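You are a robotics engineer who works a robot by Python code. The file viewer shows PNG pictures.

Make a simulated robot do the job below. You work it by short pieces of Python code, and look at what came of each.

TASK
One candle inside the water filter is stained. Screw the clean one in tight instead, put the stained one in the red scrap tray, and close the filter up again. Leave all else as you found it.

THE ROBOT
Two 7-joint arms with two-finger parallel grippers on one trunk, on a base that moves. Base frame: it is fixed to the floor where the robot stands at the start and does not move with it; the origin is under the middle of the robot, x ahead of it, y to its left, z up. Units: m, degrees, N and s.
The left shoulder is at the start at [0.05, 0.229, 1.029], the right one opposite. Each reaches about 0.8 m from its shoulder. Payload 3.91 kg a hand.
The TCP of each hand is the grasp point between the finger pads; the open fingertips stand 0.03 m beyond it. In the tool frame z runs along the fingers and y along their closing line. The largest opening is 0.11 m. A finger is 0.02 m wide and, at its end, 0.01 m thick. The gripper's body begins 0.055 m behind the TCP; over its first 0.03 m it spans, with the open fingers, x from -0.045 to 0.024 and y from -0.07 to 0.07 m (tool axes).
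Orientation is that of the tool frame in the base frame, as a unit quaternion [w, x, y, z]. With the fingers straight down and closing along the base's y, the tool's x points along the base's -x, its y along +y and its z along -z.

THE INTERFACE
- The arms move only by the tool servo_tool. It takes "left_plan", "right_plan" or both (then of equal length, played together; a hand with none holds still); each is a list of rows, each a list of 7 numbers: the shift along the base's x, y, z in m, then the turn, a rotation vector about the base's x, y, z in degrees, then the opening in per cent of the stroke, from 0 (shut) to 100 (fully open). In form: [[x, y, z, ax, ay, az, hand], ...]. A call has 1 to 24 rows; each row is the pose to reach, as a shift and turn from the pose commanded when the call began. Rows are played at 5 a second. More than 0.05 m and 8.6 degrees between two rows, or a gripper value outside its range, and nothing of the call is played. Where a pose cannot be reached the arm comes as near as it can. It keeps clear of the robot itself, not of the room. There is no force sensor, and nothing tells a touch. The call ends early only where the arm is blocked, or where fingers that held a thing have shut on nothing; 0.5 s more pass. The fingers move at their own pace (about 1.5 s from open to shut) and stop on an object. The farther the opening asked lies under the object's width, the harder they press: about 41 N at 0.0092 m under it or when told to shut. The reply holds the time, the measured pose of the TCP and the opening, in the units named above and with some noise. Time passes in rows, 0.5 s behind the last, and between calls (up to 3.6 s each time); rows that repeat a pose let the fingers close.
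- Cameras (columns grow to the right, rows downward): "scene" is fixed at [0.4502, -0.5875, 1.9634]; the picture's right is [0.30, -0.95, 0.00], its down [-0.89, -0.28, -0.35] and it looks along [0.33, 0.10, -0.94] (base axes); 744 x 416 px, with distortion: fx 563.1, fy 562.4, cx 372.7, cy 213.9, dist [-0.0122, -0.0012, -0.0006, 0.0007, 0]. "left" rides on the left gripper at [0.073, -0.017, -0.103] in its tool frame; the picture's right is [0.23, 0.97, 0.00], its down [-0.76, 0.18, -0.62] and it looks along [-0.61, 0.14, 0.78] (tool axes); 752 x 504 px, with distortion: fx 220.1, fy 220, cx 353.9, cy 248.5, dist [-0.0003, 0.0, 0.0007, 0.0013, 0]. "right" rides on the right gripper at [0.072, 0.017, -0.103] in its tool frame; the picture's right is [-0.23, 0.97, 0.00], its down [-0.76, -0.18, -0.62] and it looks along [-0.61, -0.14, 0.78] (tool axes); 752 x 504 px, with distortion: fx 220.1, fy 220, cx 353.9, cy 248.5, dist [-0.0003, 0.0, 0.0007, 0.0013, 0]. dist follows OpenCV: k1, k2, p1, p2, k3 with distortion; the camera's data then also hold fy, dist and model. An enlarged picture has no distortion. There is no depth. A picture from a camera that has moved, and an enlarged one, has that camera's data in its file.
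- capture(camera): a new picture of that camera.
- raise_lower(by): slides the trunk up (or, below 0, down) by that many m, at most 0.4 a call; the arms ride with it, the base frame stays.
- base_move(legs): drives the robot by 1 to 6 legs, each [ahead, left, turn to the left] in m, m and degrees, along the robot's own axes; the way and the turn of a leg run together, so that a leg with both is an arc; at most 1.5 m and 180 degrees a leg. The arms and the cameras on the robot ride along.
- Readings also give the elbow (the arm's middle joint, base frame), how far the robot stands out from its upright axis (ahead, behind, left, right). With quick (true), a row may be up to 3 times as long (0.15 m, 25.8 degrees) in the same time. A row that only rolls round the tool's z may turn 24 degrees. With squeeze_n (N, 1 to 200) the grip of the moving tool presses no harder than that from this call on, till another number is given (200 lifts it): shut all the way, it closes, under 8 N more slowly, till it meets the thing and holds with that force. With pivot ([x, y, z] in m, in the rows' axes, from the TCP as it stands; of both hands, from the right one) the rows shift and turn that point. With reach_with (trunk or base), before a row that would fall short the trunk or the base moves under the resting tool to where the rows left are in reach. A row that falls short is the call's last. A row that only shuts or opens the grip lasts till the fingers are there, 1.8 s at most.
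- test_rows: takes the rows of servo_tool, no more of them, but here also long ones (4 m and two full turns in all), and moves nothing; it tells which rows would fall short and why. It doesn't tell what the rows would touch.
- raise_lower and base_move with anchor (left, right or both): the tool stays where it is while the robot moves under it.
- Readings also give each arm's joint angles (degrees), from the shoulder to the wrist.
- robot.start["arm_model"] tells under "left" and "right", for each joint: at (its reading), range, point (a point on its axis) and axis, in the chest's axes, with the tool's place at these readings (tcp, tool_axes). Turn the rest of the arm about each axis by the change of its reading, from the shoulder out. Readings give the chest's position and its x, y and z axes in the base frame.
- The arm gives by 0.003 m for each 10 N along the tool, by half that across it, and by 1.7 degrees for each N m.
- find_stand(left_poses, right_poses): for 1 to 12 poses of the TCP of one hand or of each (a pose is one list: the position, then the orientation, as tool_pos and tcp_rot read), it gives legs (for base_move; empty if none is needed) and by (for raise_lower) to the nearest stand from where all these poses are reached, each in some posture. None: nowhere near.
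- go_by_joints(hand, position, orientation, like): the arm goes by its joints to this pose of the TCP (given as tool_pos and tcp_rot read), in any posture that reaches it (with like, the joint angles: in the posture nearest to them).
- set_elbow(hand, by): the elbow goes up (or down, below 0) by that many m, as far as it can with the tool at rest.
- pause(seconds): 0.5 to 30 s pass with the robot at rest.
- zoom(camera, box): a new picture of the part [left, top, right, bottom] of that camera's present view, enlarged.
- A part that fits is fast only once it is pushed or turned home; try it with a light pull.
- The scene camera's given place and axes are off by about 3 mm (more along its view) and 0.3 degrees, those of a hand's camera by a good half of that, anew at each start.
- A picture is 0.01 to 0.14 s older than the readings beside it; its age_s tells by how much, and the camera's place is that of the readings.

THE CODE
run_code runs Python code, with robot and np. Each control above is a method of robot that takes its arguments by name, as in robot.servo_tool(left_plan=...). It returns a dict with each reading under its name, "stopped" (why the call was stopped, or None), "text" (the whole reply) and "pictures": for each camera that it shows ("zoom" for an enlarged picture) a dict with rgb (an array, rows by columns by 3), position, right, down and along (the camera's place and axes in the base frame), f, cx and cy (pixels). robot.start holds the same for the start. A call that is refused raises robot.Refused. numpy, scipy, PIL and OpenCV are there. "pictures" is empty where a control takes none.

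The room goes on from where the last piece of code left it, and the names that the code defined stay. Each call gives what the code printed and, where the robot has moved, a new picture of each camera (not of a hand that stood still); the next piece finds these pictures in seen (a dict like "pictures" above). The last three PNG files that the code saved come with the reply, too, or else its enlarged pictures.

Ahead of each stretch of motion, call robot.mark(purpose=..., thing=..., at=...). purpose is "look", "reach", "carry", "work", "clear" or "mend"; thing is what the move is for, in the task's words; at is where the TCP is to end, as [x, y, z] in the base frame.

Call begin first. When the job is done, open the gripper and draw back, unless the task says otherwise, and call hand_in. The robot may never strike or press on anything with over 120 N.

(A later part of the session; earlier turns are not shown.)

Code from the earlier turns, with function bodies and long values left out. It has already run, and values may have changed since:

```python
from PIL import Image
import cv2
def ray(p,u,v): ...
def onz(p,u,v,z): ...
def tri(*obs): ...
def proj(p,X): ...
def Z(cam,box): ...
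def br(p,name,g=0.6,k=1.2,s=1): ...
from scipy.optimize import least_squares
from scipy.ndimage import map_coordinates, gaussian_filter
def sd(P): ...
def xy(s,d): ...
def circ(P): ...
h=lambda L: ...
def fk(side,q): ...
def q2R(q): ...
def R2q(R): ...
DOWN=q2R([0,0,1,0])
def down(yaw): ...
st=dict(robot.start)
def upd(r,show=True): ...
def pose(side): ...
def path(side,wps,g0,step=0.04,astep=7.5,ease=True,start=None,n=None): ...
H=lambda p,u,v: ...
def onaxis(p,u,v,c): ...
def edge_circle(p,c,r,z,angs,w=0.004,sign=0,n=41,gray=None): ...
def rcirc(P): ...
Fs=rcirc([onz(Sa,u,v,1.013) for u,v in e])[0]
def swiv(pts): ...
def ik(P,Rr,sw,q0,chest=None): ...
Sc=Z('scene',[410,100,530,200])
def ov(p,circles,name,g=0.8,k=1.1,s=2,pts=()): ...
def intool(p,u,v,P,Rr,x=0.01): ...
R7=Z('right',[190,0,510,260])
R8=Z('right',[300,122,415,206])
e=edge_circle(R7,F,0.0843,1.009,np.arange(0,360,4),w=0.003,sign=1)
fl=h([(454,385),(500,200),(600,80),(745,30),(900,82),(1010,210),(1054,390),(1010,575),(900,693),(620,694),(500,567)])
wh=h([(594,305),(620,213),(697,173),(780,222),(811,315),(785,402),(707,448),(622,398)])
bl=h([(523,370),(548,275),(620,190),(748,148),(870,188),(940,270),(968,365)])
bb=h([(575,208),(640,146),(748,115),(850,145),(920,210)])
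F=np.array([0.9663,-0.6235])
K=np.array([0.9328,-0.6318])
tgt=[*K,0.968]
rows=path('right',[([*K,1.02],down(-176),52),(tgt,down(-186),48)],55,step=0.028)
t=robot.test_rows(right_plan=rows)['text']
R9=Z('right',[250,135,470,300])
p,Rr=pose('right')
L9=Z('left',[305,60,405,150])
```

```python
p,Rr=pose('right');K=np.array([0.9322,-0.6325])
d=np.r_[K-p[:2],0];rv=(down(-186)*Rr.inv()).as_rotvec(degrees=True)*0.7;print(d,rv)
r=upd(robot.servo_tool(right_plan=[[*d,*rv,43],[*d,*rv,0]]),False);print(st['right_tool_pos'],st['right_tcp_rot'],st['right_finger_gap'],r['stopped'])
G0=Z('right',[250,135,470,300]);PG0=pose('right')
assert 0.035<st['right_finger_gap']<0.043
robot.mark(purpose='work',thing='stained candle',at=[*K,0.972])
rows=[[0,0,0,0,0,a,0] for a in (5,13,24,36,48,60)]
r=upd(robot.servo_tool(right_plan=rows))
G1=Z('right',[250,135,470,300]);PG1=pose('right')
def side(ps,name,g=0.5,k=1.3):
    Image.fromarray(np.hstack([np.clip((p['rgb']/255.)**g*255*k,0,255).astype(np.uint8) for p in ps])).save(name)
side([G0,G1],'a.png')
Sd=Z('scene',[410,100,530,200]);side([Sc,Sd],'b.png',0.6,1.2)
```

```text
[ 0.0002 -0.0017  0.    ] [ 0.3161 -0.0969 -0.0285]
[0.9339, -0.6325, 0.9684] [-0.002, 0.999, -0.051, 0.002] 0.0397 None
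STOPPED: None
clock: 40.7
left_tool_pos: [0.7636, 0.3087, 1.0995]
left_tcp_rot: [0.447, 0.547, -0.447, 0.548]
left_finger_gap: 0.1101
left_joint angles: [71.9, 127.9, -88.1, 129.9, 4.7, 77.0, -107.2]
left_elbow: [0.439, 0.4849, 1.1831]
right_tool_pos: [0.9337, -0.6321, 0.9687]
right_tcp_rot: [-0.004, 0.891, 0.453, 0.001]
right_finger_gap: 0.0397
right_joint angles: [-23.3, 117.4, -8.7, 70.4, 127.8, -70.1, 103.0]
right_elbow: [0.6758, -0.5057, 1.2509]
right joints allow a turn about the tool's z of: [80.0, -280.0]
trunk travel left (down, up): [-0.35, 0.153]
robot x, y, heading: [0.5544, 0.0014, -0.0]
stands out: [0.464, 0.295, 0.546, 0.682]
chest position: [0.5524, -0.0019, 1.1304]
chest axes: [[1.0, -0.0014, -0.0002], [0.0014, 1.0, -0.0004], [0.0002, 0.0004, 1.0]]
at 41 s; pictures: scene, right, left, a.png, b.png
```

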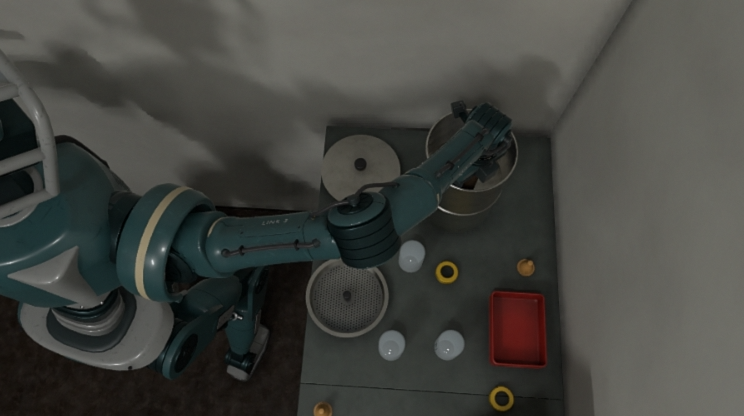

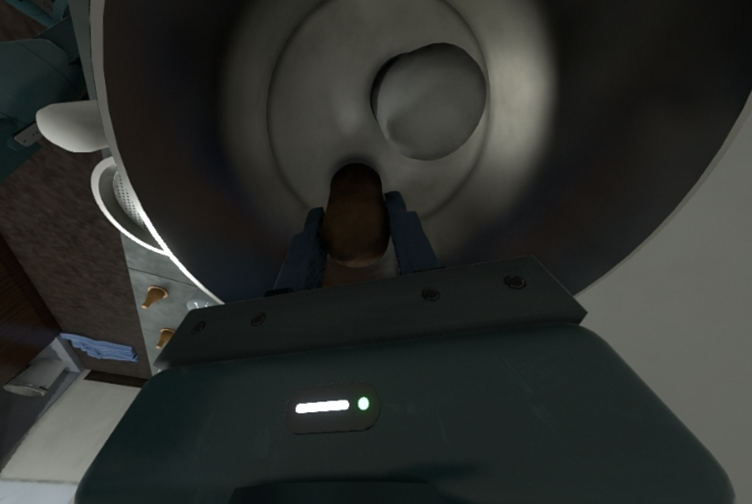

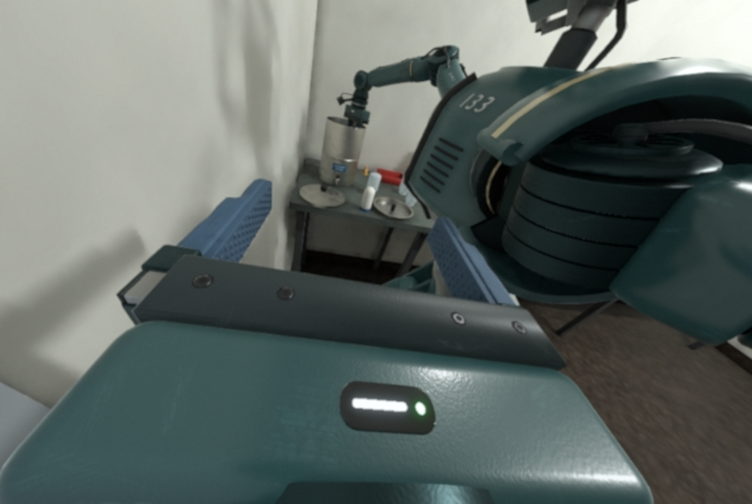

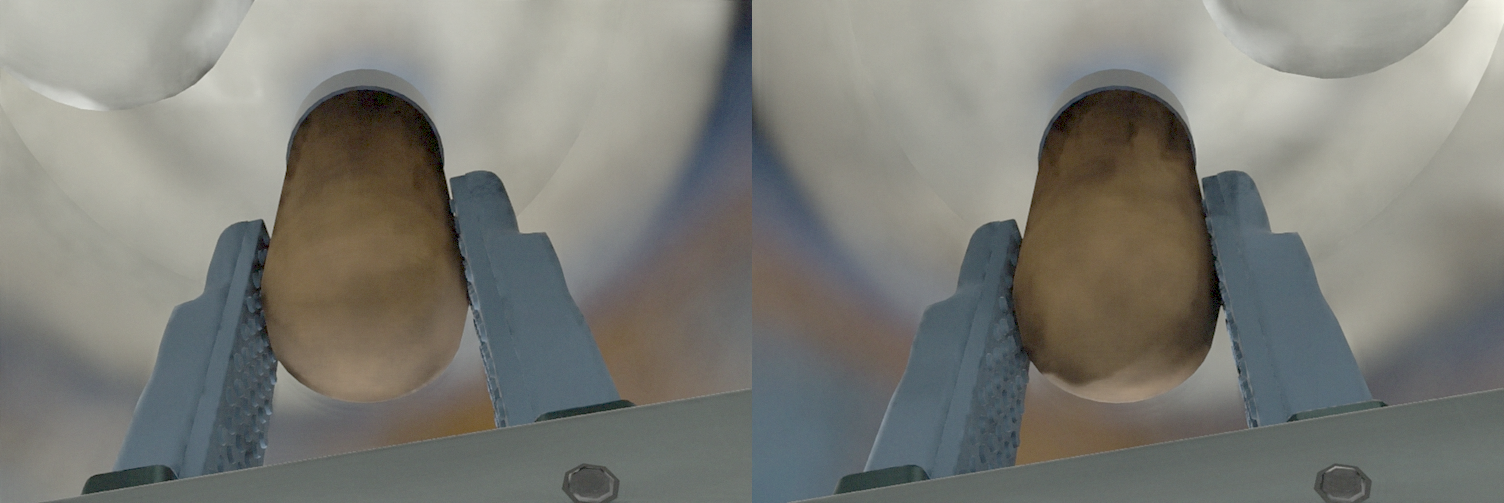

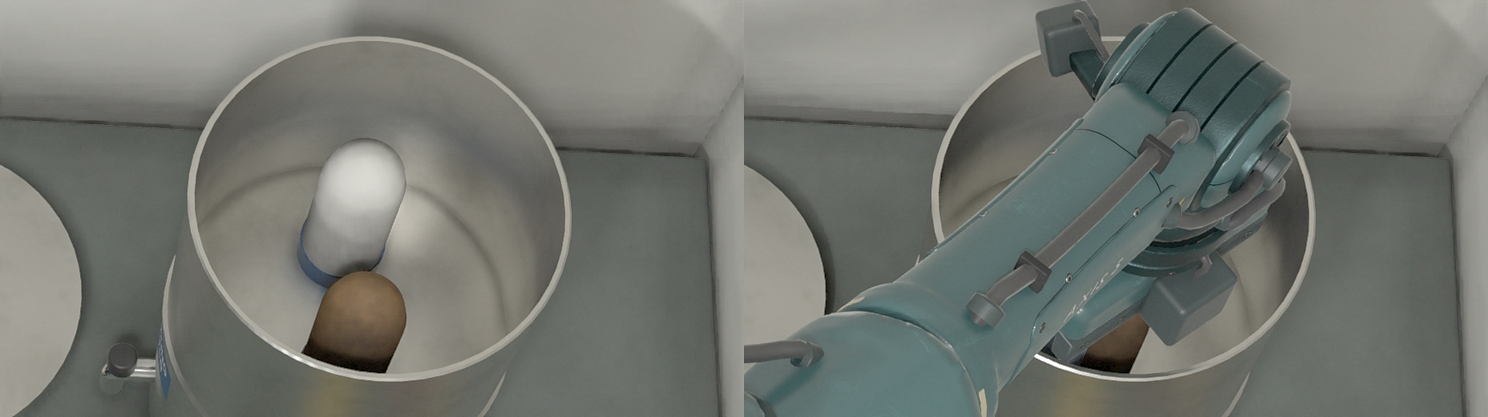

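```python
ang=[14]+list(np.linspace(35,252,11))+[266]
try:
    r=upd(robot.servo_tool(right_plan=[[0,0,0.003*a/266,0,0,float(a),0] for a in ang]))
except robot.Refused as ex:
    print('refused',ex)
    r=upd(robot.servo_tool(right_plan=[[0,0,0,0,0,float(a),0] for a in ang]))
G2=Z('right',[250,135,470,300]);PG2=pose('right')
side([G0,G2],'a.png')
```

```text
STOPPED: None
clock: 43.6
left_tool_pos: [0.7637, 0.3081, 1.0997]
left_tcp_rot: [0.447, 0.547, -0.447, 0.548]
left_finger_gap: 0.1101
left_joint angles: [71.9, 127.9, -88.1, 129.9, 4.7, 77.0, -107.2]
left_elbow: [0.4382, 0.4833, 1.1847]
right_tool_pos: [0.9334, -0.632, 0.9708]
right_tcp_rot: [-0.003, 0.94, -0.341, 0.002]
right_finger_gap: 0.0397
right_joint angles: [-25.1, 101.8, 16.0, 71.0, 103.4, -84.3, -155.7]
right_elbow: [0.6488, -0.5305, 1.1843]
right joints allow a turn about the tool's z of: [350.0, -10.0]
trunk travel left (down, up): [-0.35, 0.153]
robot x, y, heading: [0.5544, 0.0014, -0.0]
stands out: [0.449, 0.295, 0.546, 0.716]
chest position: [0.5525, -0.0024, 1.1305]
chest axes: [[1.0, -0.0015, -0.0003], [0.0015, 1.0, 0.0003], [0.0003, -0.0003, 1.0]]
at 44 s; pictures: scene, right, left, a.png
```

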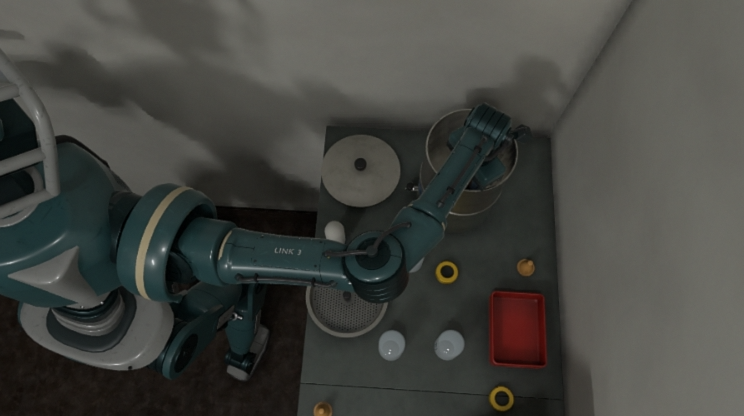

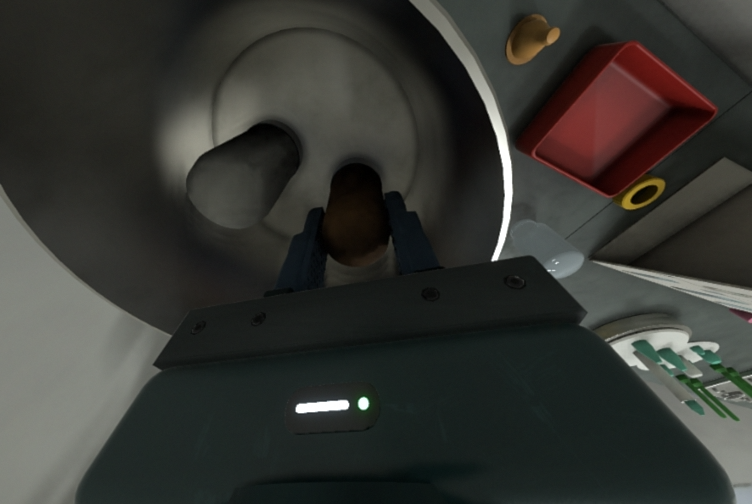

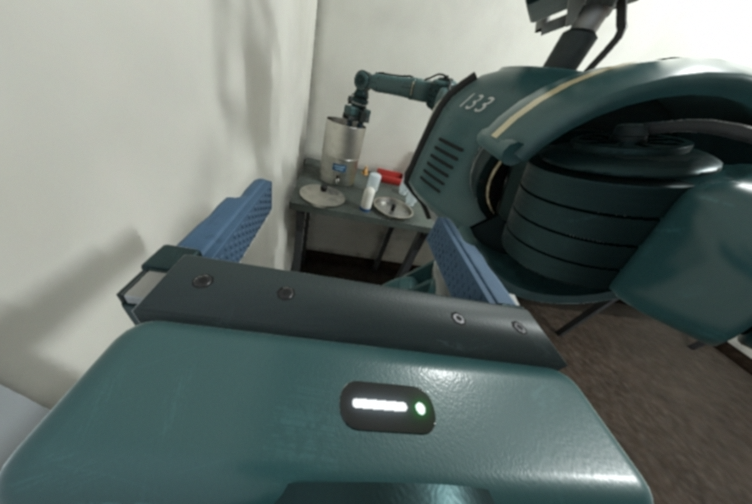

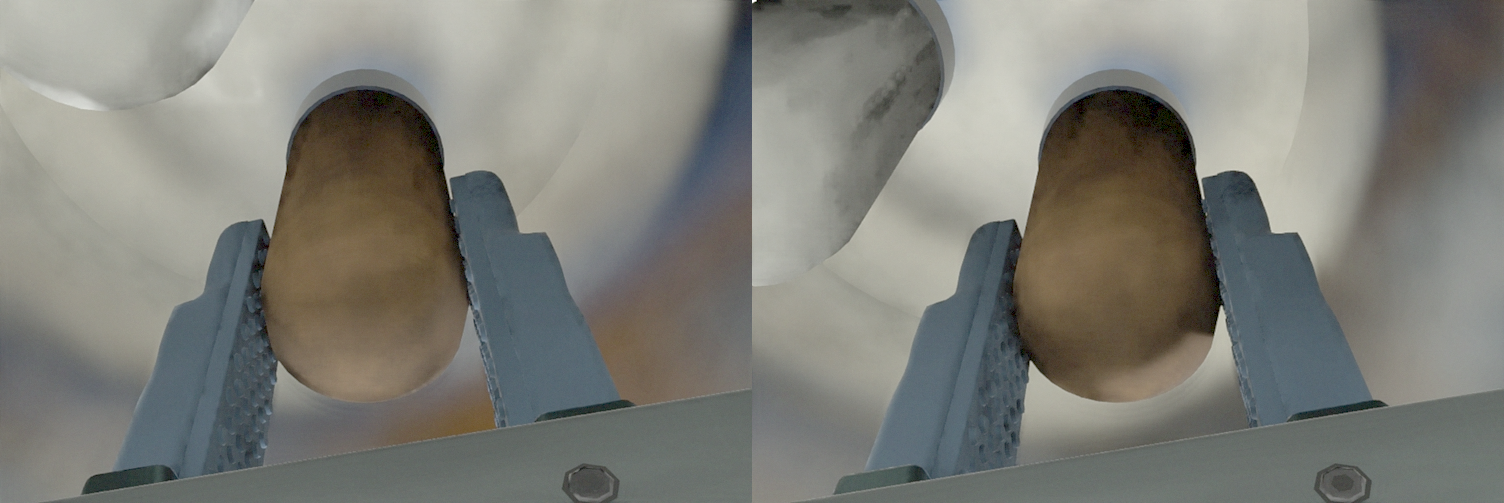

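```python
RT=Z('right',[500,20,740,220])
r=upd(robot.servo_tool(right_plan=[[0,0,0.004,0,0,0,0]]),False);print(st['right_tool_pos'],st['right_tcp_rot'],st['right_finger_gap'],r['stopped'],st['chest position'],st['right_joint angles'])
G3=Z('right',[250,135,470,300]);PG3=pose('right')
side([G2,G3],'a.png');br(RT,'b.png',0.7,1.2,1)
```

```text
[0.9334, -0.632, 0.9709] [-0.003, 0.94, -0.341, 0.002] 0.0397 None [0.5538, -0.0022, 1.1289] [-24.8, 101.7, 15.9, 71.1, 103.3, -84.4, -155.6]
at 44 s; pictures: scene, a.png, b.png
```

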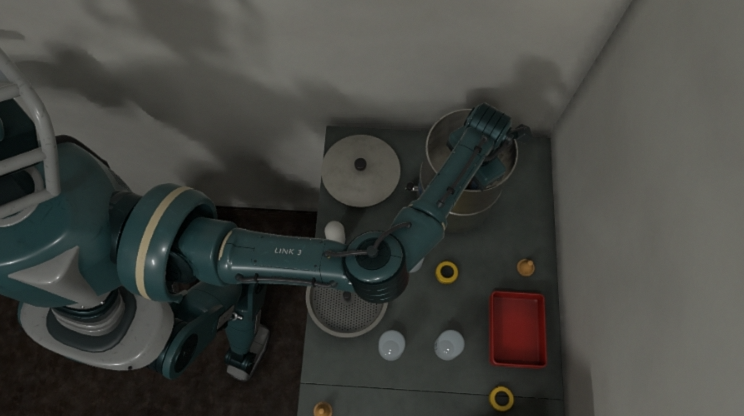

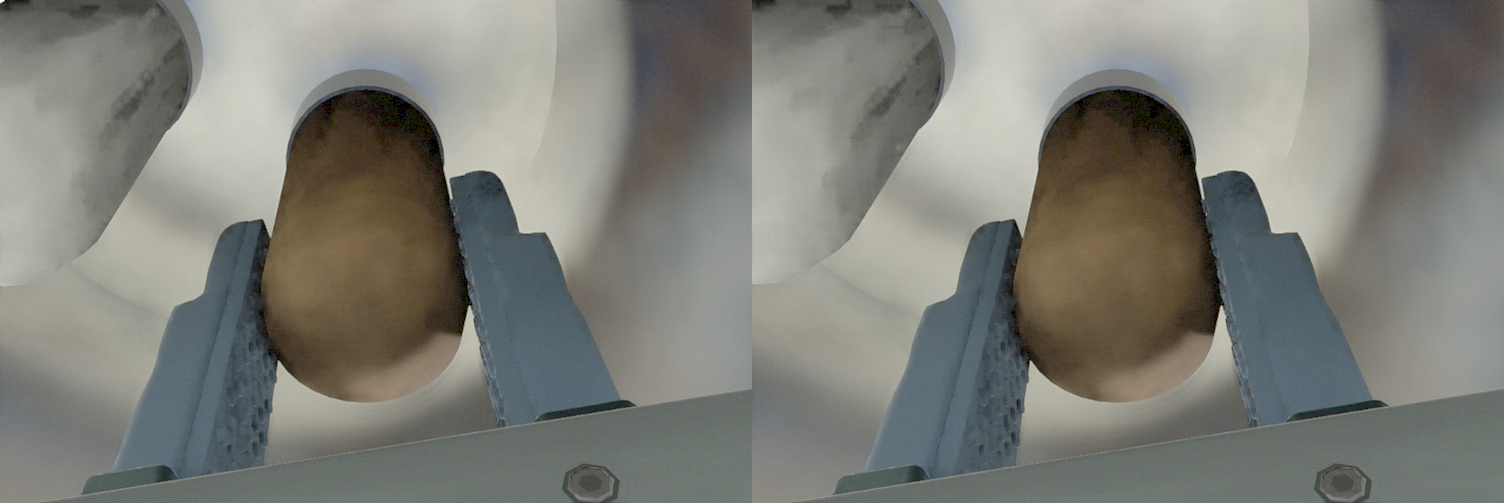

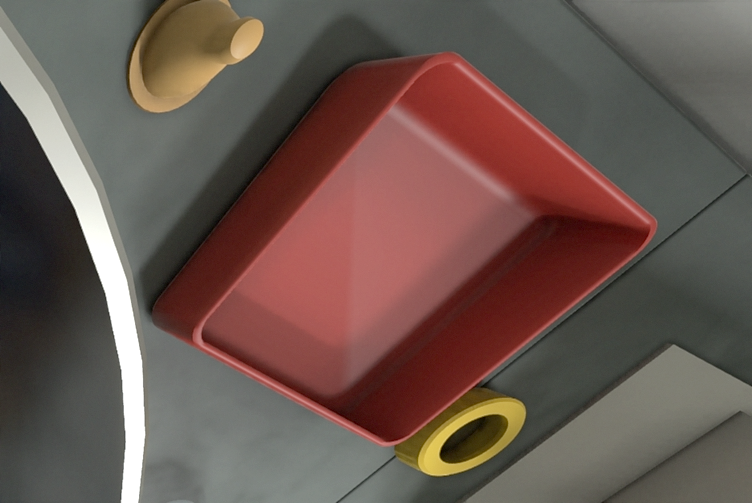

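```python
def show(r=None):
    p,Rr=pose('right');M=(Rr*DOWN.inv()).as_matrix();z=Rr.apply([0,0,1])
    print(p,'yaw',round(np.degrees(np.arctan2(M[1,0],M[0,0])),1),'tilt',np.round(np.degrees(z[:2]),2),'gap',st['right_finger_gap'],'chest',st['chest position'],'q',st['right_joint angles'],None if r is None else r['stopped'])
def roll(total,dz,g,big=22):
    n=int(np.ceil(abs(total)/big+0.8));w=np.ones(n);w[0]=w[-1]=0.6;a=np.cumsum(w)/w.sum()
    return [[0,0,float(dz*x),0,0,float(total*x),g] for x in a]
rows=[[0,0,-0.0045,0,0,0,0],[0,0,-0.0045,0,0,0,46]]+[[0,0,-0.0045]+x[3:] for x in roll(-326,0,46,23)]
rows.append(rows[-1][:6]+[0])
t=robot.test_rows(right_plan=rows)['text'];print(len(rows),t);assert t.startswith('every')
r=upd(robot.servo_tool(right_plan=rows[:-1]),False);show(r)
assert r['stopped'] is None
r=upd(robot.servo_tool(right_plan=[[0,0,0,0,0,0,0]]),False);show(r)
G4=Z('right',[250,135,470,300]);PG4=pose('right')
rows=roll(326,0.005,0)
t=robot.test_rows(right_plan=rows)['text'];print(len(rows),t);assert t.startswith('every')
r=upd(robot.servo_tool(right_plan=rows),False);show(r)
G5=Z('right',[250,135,470,300]);PG5=pose('right')
side([G4,G5],'a.png')
```

```text
18 every row is in reach
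[ 0.9337 -0.6315  0.9713] yaw 173.8 tilt [0.01 0.23] gap 0.0501 chest [0.553, -0.0016, 1.1295] q [-25.7, 123.5, -15.5, 70.3, 138.3, -65.7, 158.6] None
[ 0.9338 -0.632   0.9719] yaw 173.7 tilt [0.01 0.11] gap 0.0393 chest [0.553, -0.0014, 1.1294] q [-25.6, 123.5, -15.5, 70.3, 138.3, -65.7, 158.6] None
16 every row is in reach
[ 0.9319 -0.6317  0.9734] yaw 139.9 tilt [0.19 0.18] gap 0.0393 chest [0.5534, -0.0019, 1.1296] q [-25.3, 101.9, 16.6, 70.7, 103.5, -84.9, -155.6] None
at 53 s; pictures: scene, a.png
```

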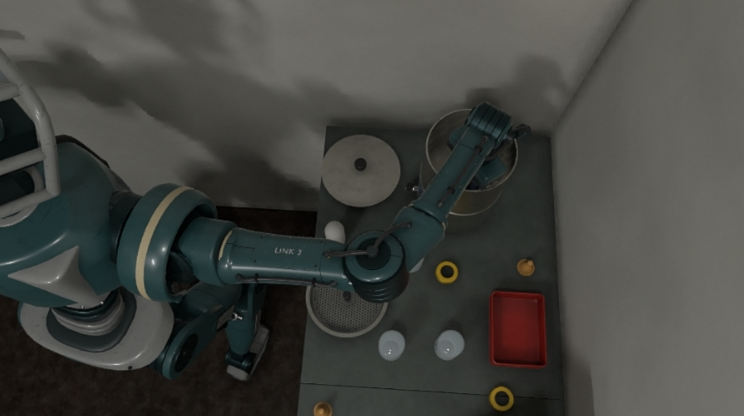

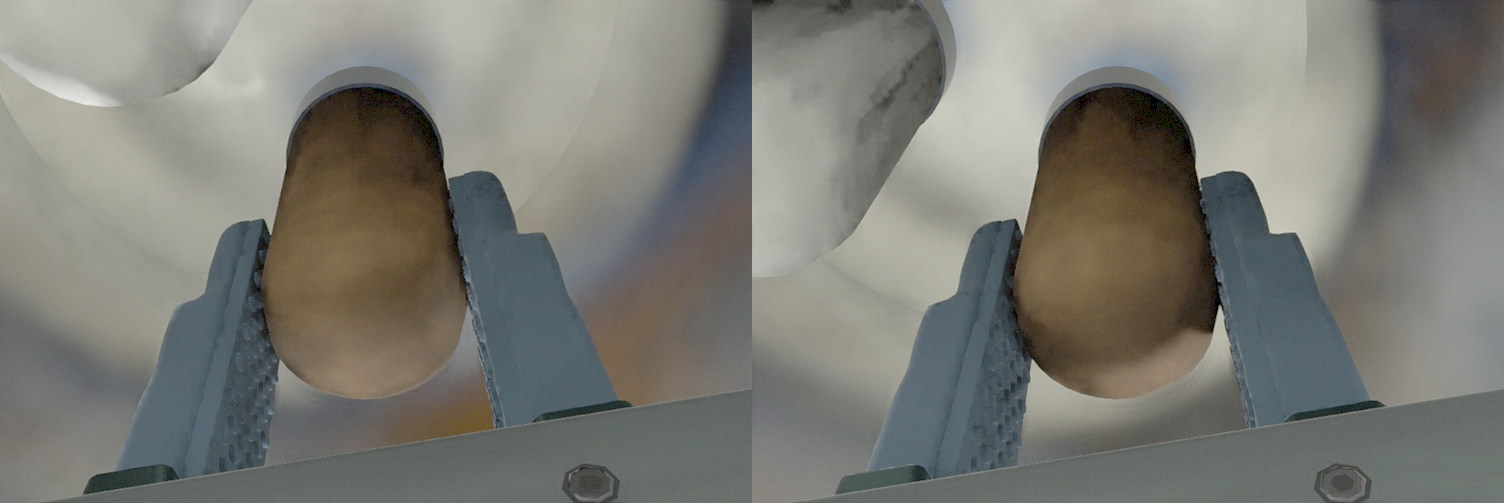

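```python
r=upd(robot.servo_tool(right_plan=[[0,0,0.003,0,0,0,0]]),False);show(r)
G6=Z('right',[250,135,470,300]);PG6=pose('right')
side([G5,G6],'a.png')
```

```text
[ 0.9319 -0.6317  0.9735] yaw 139.9 tilt [0.08 0.22] gap 0.0393 chest [0.5542, -0.0032, 1.1294] q [-25.0, 101.8, 16.6, 70.8, 103.3, -85.1, -155.5] None
at 53 s; pictures: scene, a.png
```

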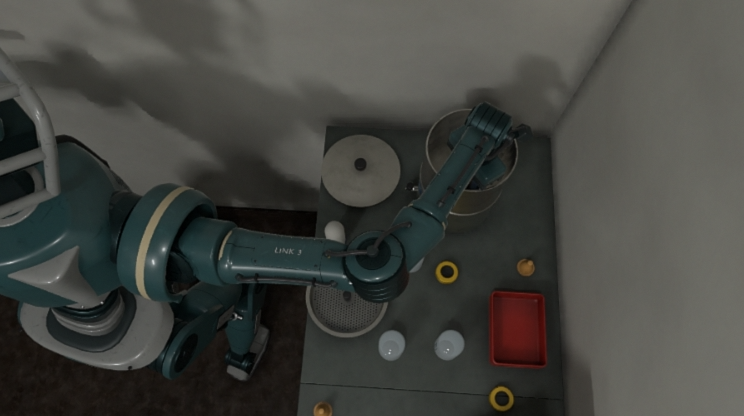

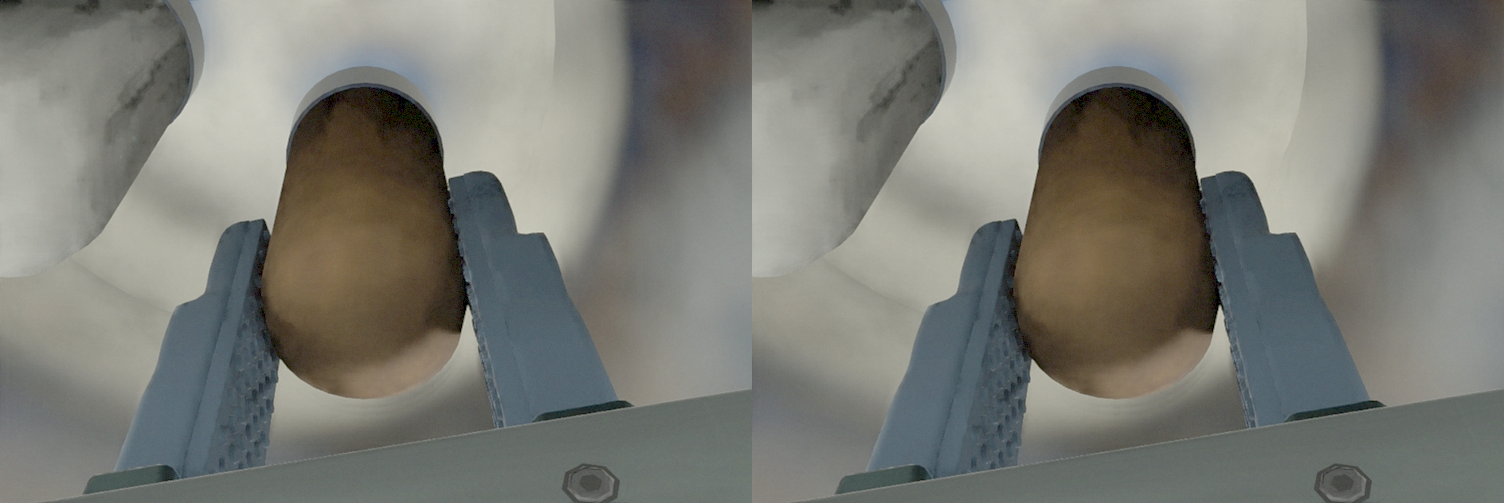

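```python
rows=[[0,0,-0.0065,0,0,0,0],[0,0,-0.0065,0,0,0,46]]+[[0,0,-0.0065]+x[3:] for x in roll(-326,0,46,23)]
rows.append(rows[-1][:6]+[0])
t=robot.test_rows(right_plan=rows)['text'];print(len(rows),t);assert t.startswith('every')
r=upd(robot.servo_tool(right_plan=rows),False);show(r)
assert r['stopped'] is None
G7=Z('right',[250,135,470,300]);PG7=pose('right')
rows=roll(326,0.007,0)
t=robot.test_rows(right_plan=rows)['text'];print(len(rows),t);assert t.startswith('every')
r=upd(robot.servo_tool(right_plan=rows),False);show(r)
G8=Z('right',[250,135,470,300]);PG8=pose('right')
side([G7,G8],'a.png')
```

```text
18 every row is in reach
[ 0.9319 -0.6314  0.9729] yaw 173.7 tilt [0.02 0.34] gap 0.0392 chest [0.5522, -0.0008, 1.1301] q [-25.6, 123.8, -15.8, 70.4, 138.7, -65.6, 158.5] None
16 every row is in reach
[ 0.9333 -0.6314  0.9729] yaw 139.9 tilt [0.08 0.22] gap 0.0392 chest [0.5532, -0.0019, 1.1294] q [-24.7, 101.8, 16.5, 70.9, 103.2, -85.3, -155.5] None
at 61 s; pictures: scene, left, a.png
```

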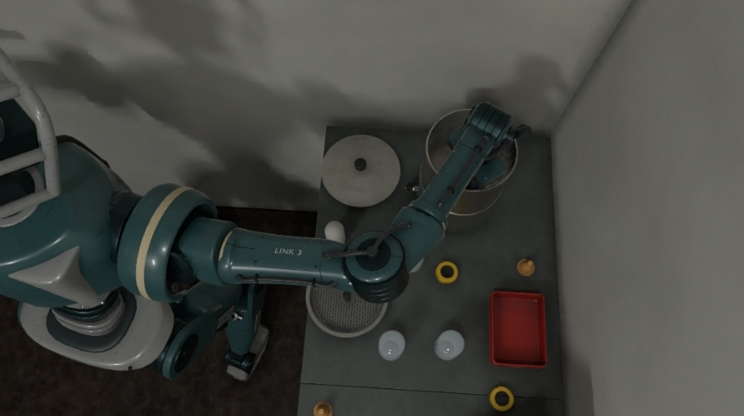

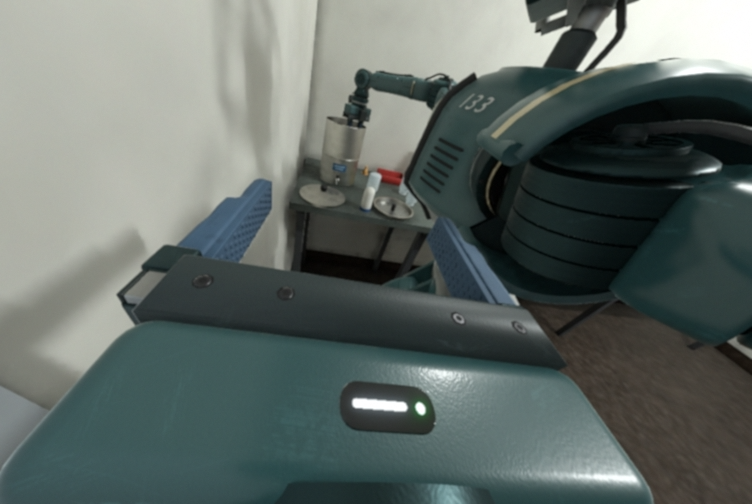

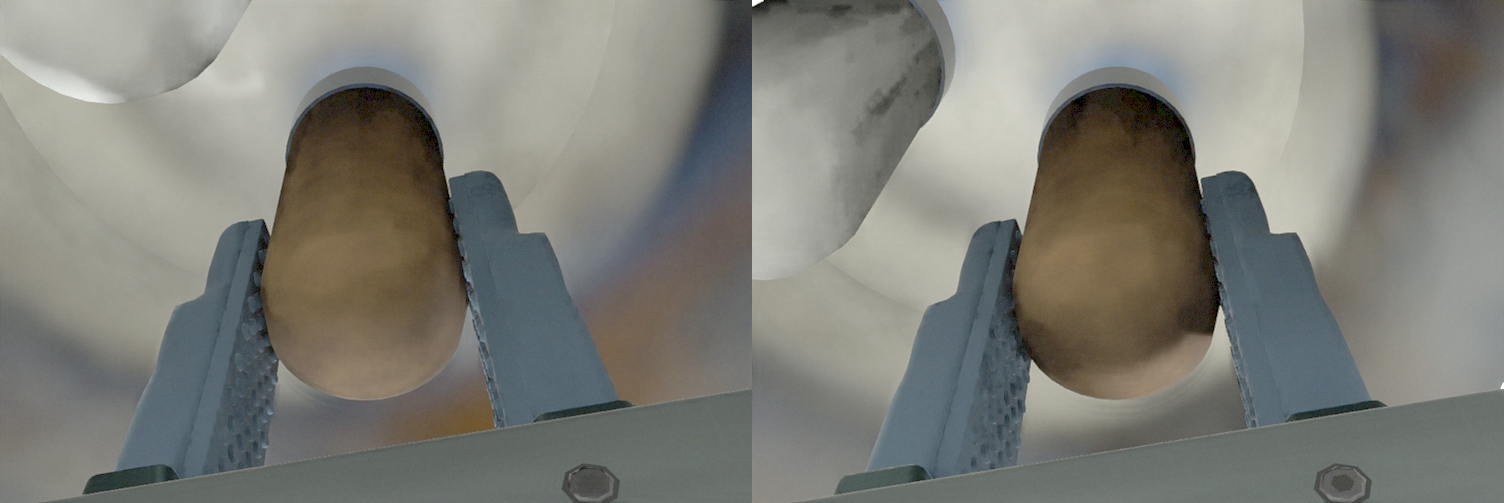

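```python
print(r['text'])
t_,M_,_=fk('right',st['right_joint angles']);print(np.array(st['chest position'])+np.array(st['chest axes']).T@t_)
Se=Z('scene',[410,100,530,200]);side([Sc,Se],'a.png',0.6,1.2)
for nm,p in (('Sc',Sc),('Sd',Sd),('Se',Se)):
    e=edge_circle(p,Fs,0.086,1.009,np.r_[np.arange(-150,-50,3),np.arange(30,100,3)],w=0.004,sign=-1)
    print(nm,rcirc([onz(p,u,v,1.009) for u,v in e]))
La=Z('left',[300,95,400,200]);br(La,'b.png',0.8,1.1,2)
Ra=Z('right',[270,115,400,200]);br(Ra,'c.png',0.5,1.3,2)
```

```text
clock: 61.4
left_tool_pos: [0.7643, 0.3057, 1.0992]
left_tcp_rot: [0.448, 0.547, -0.447, 0.548]
left_finger_gap: 0.1101
left_joint angles: [71.9, 128.0, -88.1, 129.9, 4.7, 77.0, -107.2]
left_elbow: [0.4372, 0.484, 1.1832]
right_tool_pos: [0.9333, -0.6314, 0.9729]
right_tcp_rot: [-0.002, 0.94, -0.343, 0.0]
right_finger_gap: 0.0392
right_joint angles: [-24.7, 101.8, 16.5, 70.9, 103.2, -85.3, -155.5]
right_elbow: [0.648, -0.5333, 1.1832]
right joints allow a turn about the tool's z of: [350.0, -10.0]
trunk travel left (down, up): [-0.35, 0.153]
robot x, y, heading: [0.5544, 0.0014, -0.0]
stands out: [0.449, 0.295, 0.545, 0.716]
chest position: [0.5532, -0.0019, 1.1294]
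chest axes: [[1.0, -0.0015, -0.0008], [0.0015, 1.0, 0.0009], [0.0008, -0.0009, 1.0]]
[ 0.9325 -0.6316  0.9739]
Sc (array([ 0.9684, -0.6197]), np.float64(0.08701787991362636), np.float64(7.436491351680197e-05), 49)
Sd (array([ 0.9685, -0.6198]), np.float64(0.08702211630463931), np.float64(7.286301377137419e-05), 47)
Se (array([ 0.9686, -0.6198]), np.float64(0.08704298323712306), np.float64(7.985320059901916e-05), 48)
at 61 s; pictures: a.png, b.png, c.png
```

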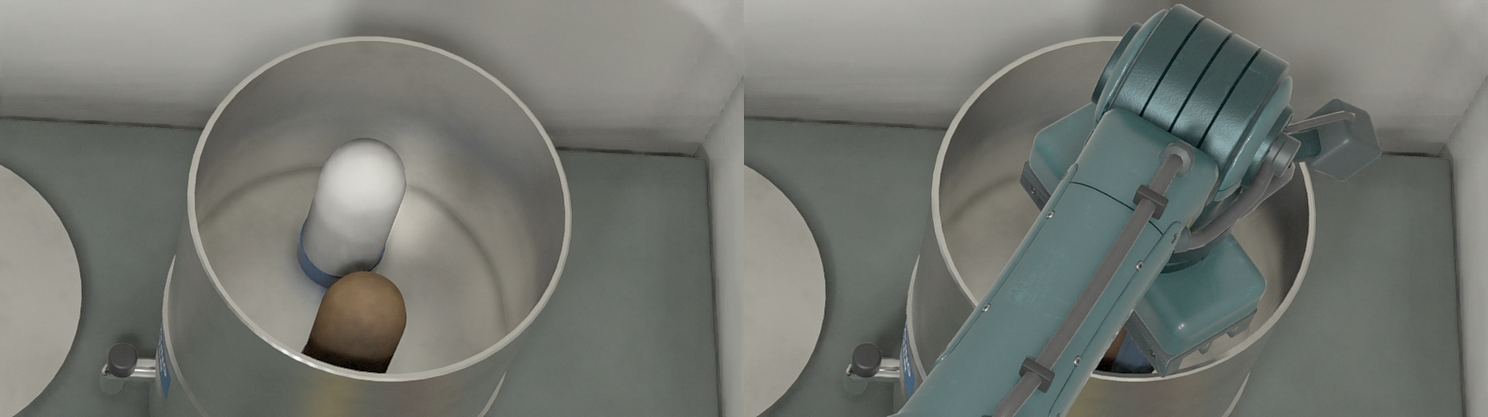

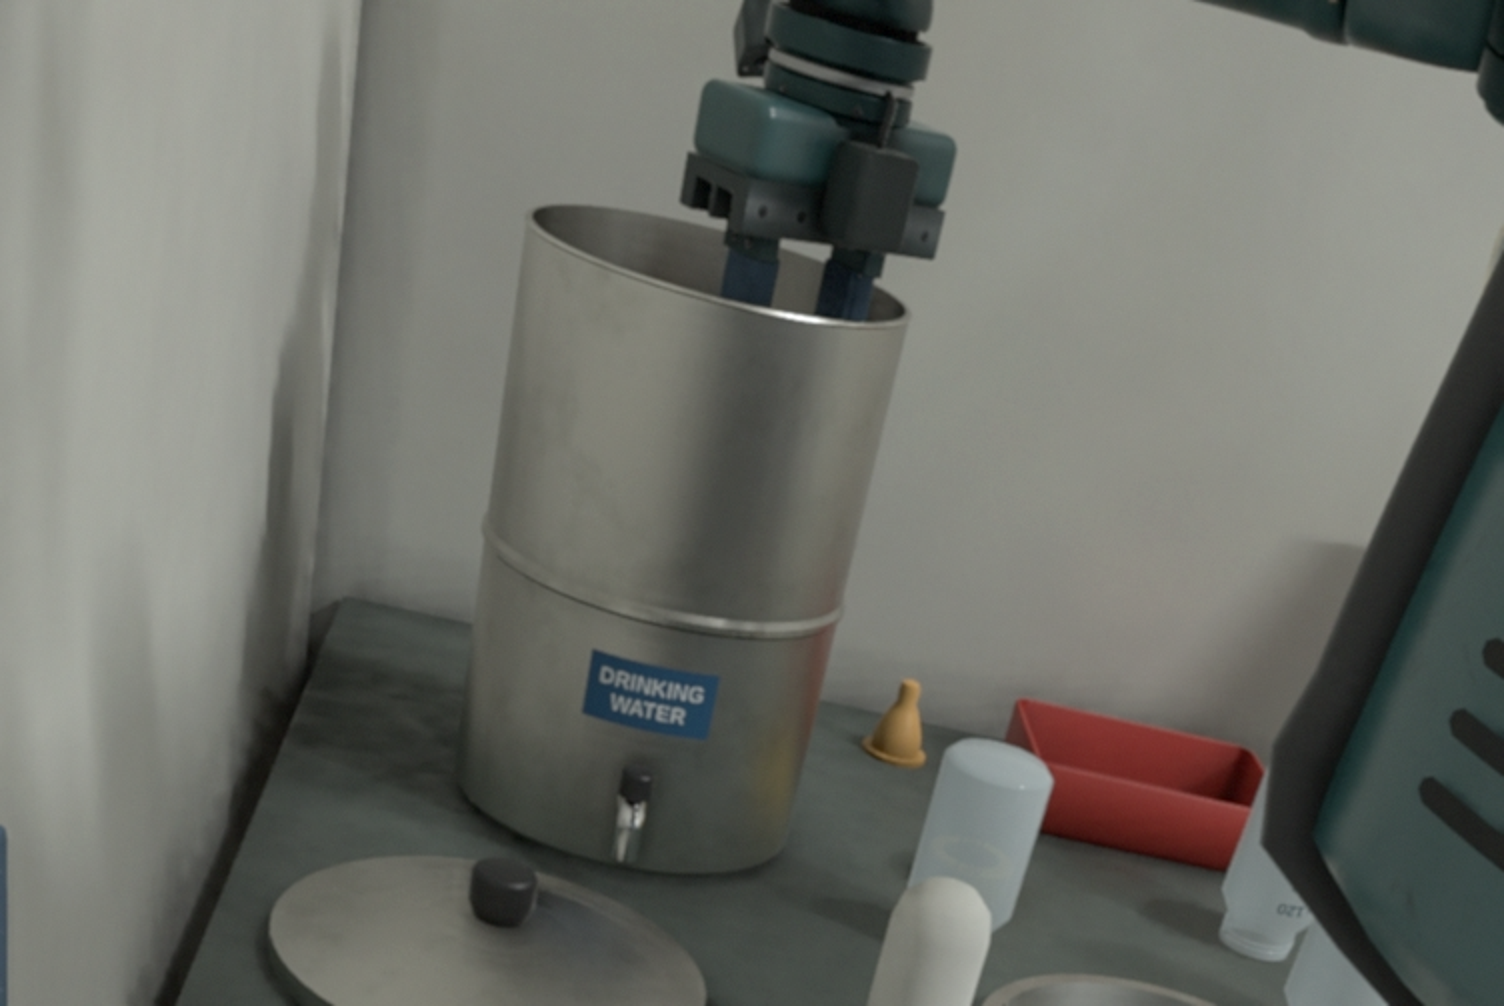

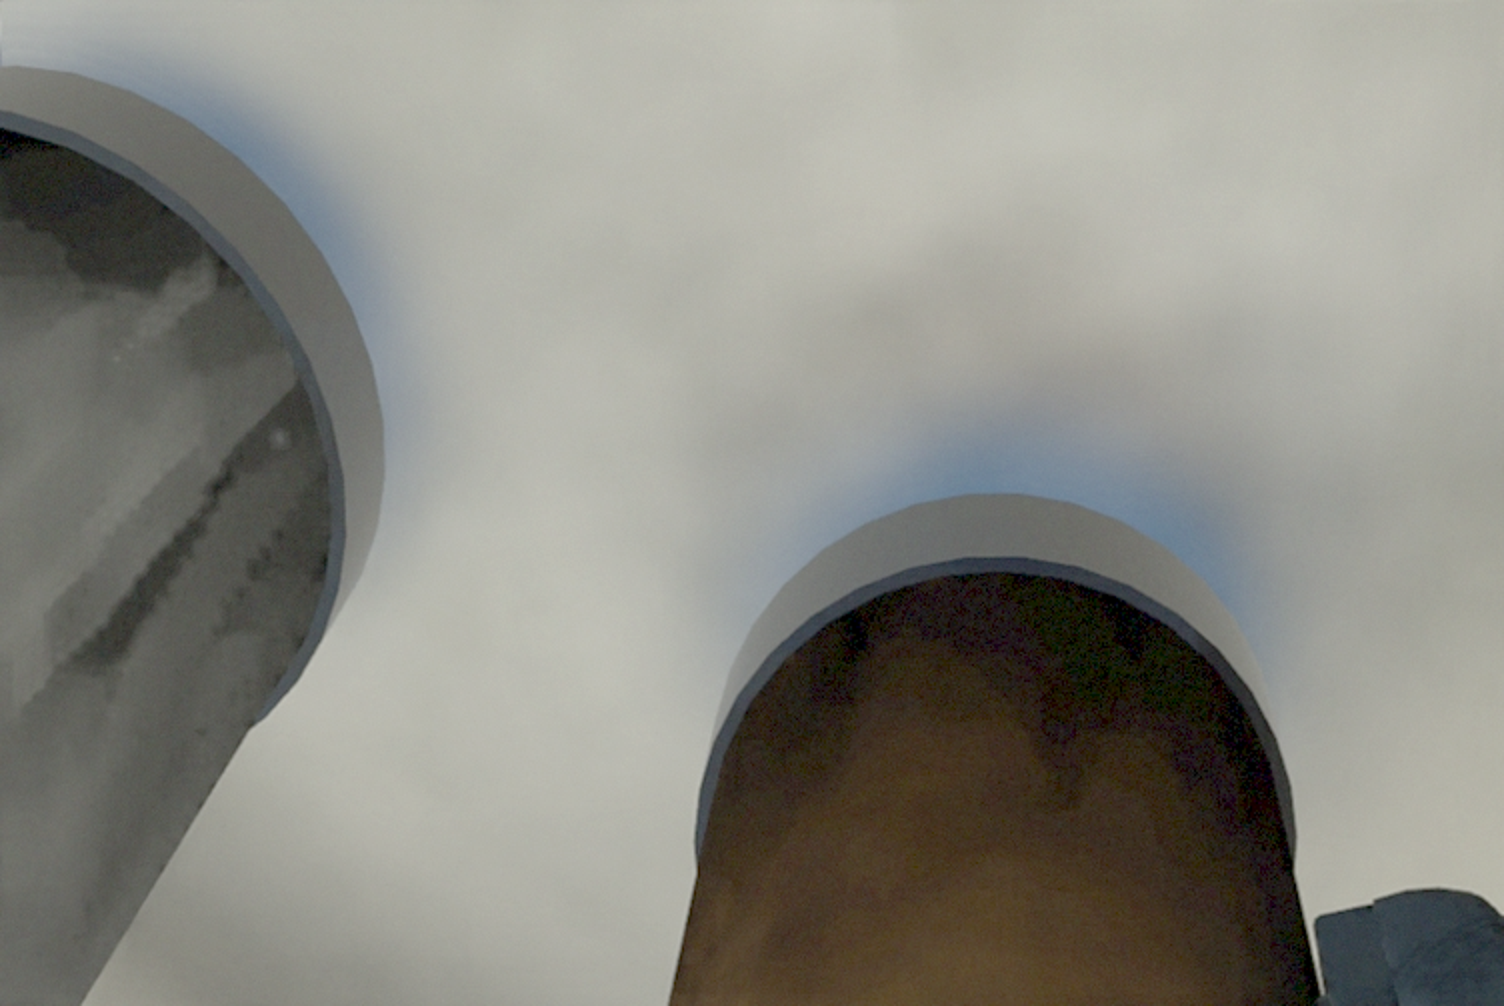

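```python
def sub_edges(p,c,r_,z,angs,w,sign,n=61):
    g=gaussian_filter(p['rgb'].astype(float).mean(2),0.7);out=[]
    for a in np.radians(angs):
        rr=np.linspace(r_-w,r_+w,n);uv=proj(p,np.c_[c[0]+rr*np.cos(a),c[1]+rr*np.sin(a),np.full(n,z)])
        if uv.min()<2 or uv[:,0].max()>g.shape[1]-3 or uv[:,1].max()>g.shape[0]-3: continue
        v=map_coordinates(g,[uv[:,1],uv[:,0]],order=3);s=sign*np.gradient(v);i=int(np.argmax(s))
        if 0<i<n-1: out.append(uv[i])
    return np.array(out)
W=np.array([1.0002,-0.6155])
for nm,p in dict(G0=G0,G1=G1,G2=G2,G3=G3,G4=G4,G5=G5,G6=G6,G7=G7,G8=G8).items():
    o=np.array(p['position']);a0=np.degrees(np.arctan2(*(o[:2]-K)[::-1]))
    e=sub_edges(p,K,0.0212,0.901,a0+np.arange(-70,71,4),0.004,1);cb=rcirc([onz(p,u,v,0.899) for u,v in e])
    e=sub_edges(p,K,0.0205,0.9725,a0+180+np.arange(-55,56,3),0.005,1);cd=rcirc([onz(p,u,v,0.9725) for u,v in e])
    s=f'{nm} cam {o} ring {cb[0]} r {cb[1]:.5f} dome {cd[0]} r {cd[1]:.5f}'
    a1=np.degrees(np.arctan2(*(o[:2]-W)[::-1]))
    e=sub_edges(p,W,0.0212,0.899,a1+np.arange(-90,91,3),0.004,1)
    if len(e)>10 and nm in('G2','G3','G5','G6','G8'):
        P=np.array([onz(p,u,v,0.899)[:2] for u,v in e]);cw=least_squares(lambda c:np.linalg.norm(P-c,axis=1)-0.0212,W,loss='soft_l1',f_scale=1e-4).x;s+=f' white {cw}'
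    print(s)
```

```text
G0 cam [ 1.0033 -0.6574  1.0701] ring [ 0.9333 -0.6338] r 0.02124 dome [ 0.9316 -0.6325] r 0.01576
G1 cam [ 0.9889 -0.5836  1.0712] ring [ 0.9338 -0.6327] r 0.02137 dome [ 0.9342 -0.633 ] r 0.01788
G2 cam [ 0.9765 -0.6918  1.0728] ring [ 0.9308 -0.6324] r 0.02160 dome [ 0.9303 -0.6317] r 0.01820 white [ 0.9986 -0.6156]
G3 cam [ 0.9765 -0.6918  1.0728] ring [ 0.9308 -0.6324] r 0.02154 dome [ 0.9303 -0.6317] r 0.01819 white [ 0.9987 -0.616 ]
G4 cam [ 1.0033 -0.6573  1.0745] ring [ 0.9317 -0.6328] r 0.02173 dome [ 0.931  -0.6319] r 0.01822
G5 cam [ 0.9779 -0.6928  1.076 ] ring [ 0.9315 -0.6319] r 0.02190 dome [ 0.9305 -0.6307] r 0.01878 white [ 1.     -0.6161]
G6 cam [ 0.978  -0.6929  1.076 ] ring [ 0.9315 -0.632 ] r 0.02186 dome [ 0.9305 -0.6305] r 0.01861 white [ 1.0001 -0.6163]
G7 cam [ 1.0035 -0.6577  1.0748] ring [ 0.9318 -0.6331] r 0.02180 dome [ 0.9311 -0.6325] r 0.01861
G8 cam [ 0.9756 -0.6918  1.0768] ring [ 0.9289 -0.6309] r 0.02214 dome [ 0.9269 -0.6221] r 0.01233 white [ 0.9974 -0.614 ]
at 61 s; pictures: none, as the robot has not moved
```

```python
RT2=Z('right',[500,20,740,220]);G8b=Z('right',[250,135,470,300])
def camvec(p,uv):
    uv=np.atleast_2d(uv);d=np.c_[(uv[:,0]-p['cx'])/p['f'],(uv[:,1]-p['cy'])/p['f'],np.ones(len(uv))];return d/np.linalg.norm(d,axis=1)[:,None]
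def axes(p): return np.c_[p['right'],p['down'],p['along']]
def edge_shift(pa,pb,c,r_,z,angs,w,sign):
    ga=gaussian_filter(pa['rgb'].astype(float).mean(2),0.8);gb=gaussian_filter(pb['rgb'].astype(float).mean(2),0.8);out=[];n=161
    for a in np.radians(angs):
        rr=np.linspace(r_-w,r_+w,n);X=np.c_[c[0]+rr*np.cos(a),c[1]+rr*np.sin(a),np.full(n,z)];uv=proj(pa,X)
        if uv.min()<2 or uv[:,0].max()>ga.shape[1]-3 or uv[:,1].max()>ga.shape[0]-3: continue
        ii=[int(np.argmax(sign*np.gradient(map_coordinates(g,[uv[:,1],uv[:,0]],order=3)))) for g in (ga,gb)]
        if min(ii)>0 and max(ii)<n-1: out.append((X[ii[0]],np.array([np.cos(a),np.sin(a),0]),rr[ii[1]]-rr[ii[0]]))
    return out
def solve_motion(groups,o,bg=None):
    A=[];b=[]
    for mov,E in groups:
        for X,nr,ds in E:
            v=X-o;m=nr-np.array([0,0,1.])*(nr@v)/v[2]
            A.append(np.r_[-m,-np.cross(v,m),m[2]*mov]);b.append(ds)
    A=np.array(A);b=np.array(b)
    s=least_squares(lambda x:np.r_[A@x-b,x[3:6]*0.005],np.zeros(7),loss='soft_l1',f_scale=5e-5)
    return s.x,np.median(np.abs(s.fun)),np.sqrt(np.diag(np.linalg.inv(A.T@A+1e-9*np.eye(7))))*1e-4
o=np.array(G2['position']);a0=np.degrees(np.arctan2(*(o[:2]-K)[::-1]));a1=np.degrees(np.arctan2(*(o[:2]-W)[::-1]))
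def groupsG(pa,pb):
    return [(1,edge_shift(pa,pb,[0.9308,-0.6324],0.0216,0.899,a0+np.arange(-80,81,3),0.0025,1)),
            (1,edge_shift(pa,pb,[0.9303,-0.6317],0.0182,0.9725,a0+180+np.arange(-45,46,3),0.003,1)),
            (0,edge_shift(pa,pb,[0.9986,-0.6156],0.0212,0.899,a1+np.arange(-90,91,2),0.0025,1)),
            (0,edge_shift(pa,pb,[0.9986,-0.6156],0.019,0.969,a1+180+np.arange(-70,71,2),0.005,1))]
for nm,pb in dict(G3=G3,G5=G5,G6=G6,G8=G8,G8b=G8b).items():
    g=groupsG(G2,pb);x,res,sg=solve_motion(g,o);print(nm,[len(e[1]) for e in g],'t mm',x[:3]*1e3,'rot',np.degrees(x[3:6]),'rise',round(x[6]*1e3,2),res*1e3,sg[6]*1e3)
# background features
ga=cv2.cvtColor(RT['rgb'],cv2.COLOR_RGB2GRAY);gb=cv2.cvtColor(RT2['rgb'],cv2.COLOR_RGB2GRAY)
pts=np.float32([[247,38],[450,55],[656,224],[390,444],[195,338],[673,345],[474,437],[746,175]])[:,None]
zs=[.804,.8,.8,.8,.8,.765,.772,.76]
p2,ok,_=cv2.calcOpticalFlowPyrLK(ga,gb,pts,None,winSize=(41,41),maxLevel=3)
bg=[]
for a,b,z in zip(pts[:,0],p2[:,0],zs):
    X=onz(RT,*a,z);Y=onz(RT,*b,z);print(b-a)
    for nr in np.eye(3)[:2]: bg.append((X,nr,(Y-X)@nr))
g=groupsG(G2,G8b)+[(0,bg[:-2]),(0,edge_shift(RT,RT2,F,0.0843,1.009,np.arange(0,360,1),0.005,1))]
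x,res,sg=solve_motion(g,o);print([len(e[1]) for e in g],'t mm',x[:3]*1e3,'rot',np.degrees(x[3:6]),'rise',x[6]*1e3,res*1e3,sg[6]*1e3)
side([RT,RT2],'a.png',0.7,1.2)
```

```text
G3 [54, 31, 44, 10] t mm [0.2976 0.3615 0.0513] rot [-0.0259 -0.0156  0.346 ] rise 0.06 0.01406293460682226 0.21077598322393626
G5 [54, 31, 44, 10] t mm [10.3143 -8.7786 -6.9748] rot [3.4514 2.2906 2.8191] rise -7.8 0.07356788546877693 0.21077598322393626
G6 [54, 31, 44, 9] t mm [ 9.1351 -8.5152 -7.0958] rot [3.3858 1.8874 2.8534] rise -8.09 0.08022587230644036 0.22727751945115074
G8 [54, 31, 44, 9] t mm [ 1.0676 -4.1608  0.3787] rot [ 1.3047  0.4783 -0.2422] rise -0.18 0.051507887885168496 0.21080058217713502
G8b [54, 31, 44, 10] t mm [ 0.5504 -3.6283  0.8773] rot [ 1.1091  0.3717 -0.3814] rise 0.35 0.05059008969284464 0.21077598322393626
[ -6.7529 -14.1302]
[ -3.1283 -19.2652]
[  4.1461 -22.194 ]
[  3.7928 -15.7286]
[ -1.0237 -13.0045]
[  9.1731 -22.003 ]
[  5.9914 -17.6665]
[  6.8273 -25.0444]
[54, 31, 44, 10, 14, 27] t mm [-0.804  -1.0235  3.11  ] rot [ 0.158   0.2065 -1.0197] rise 2.8087609939292277 0.047340337681651835 0.03902828903915934
at 61 s; pictures: a.png
```

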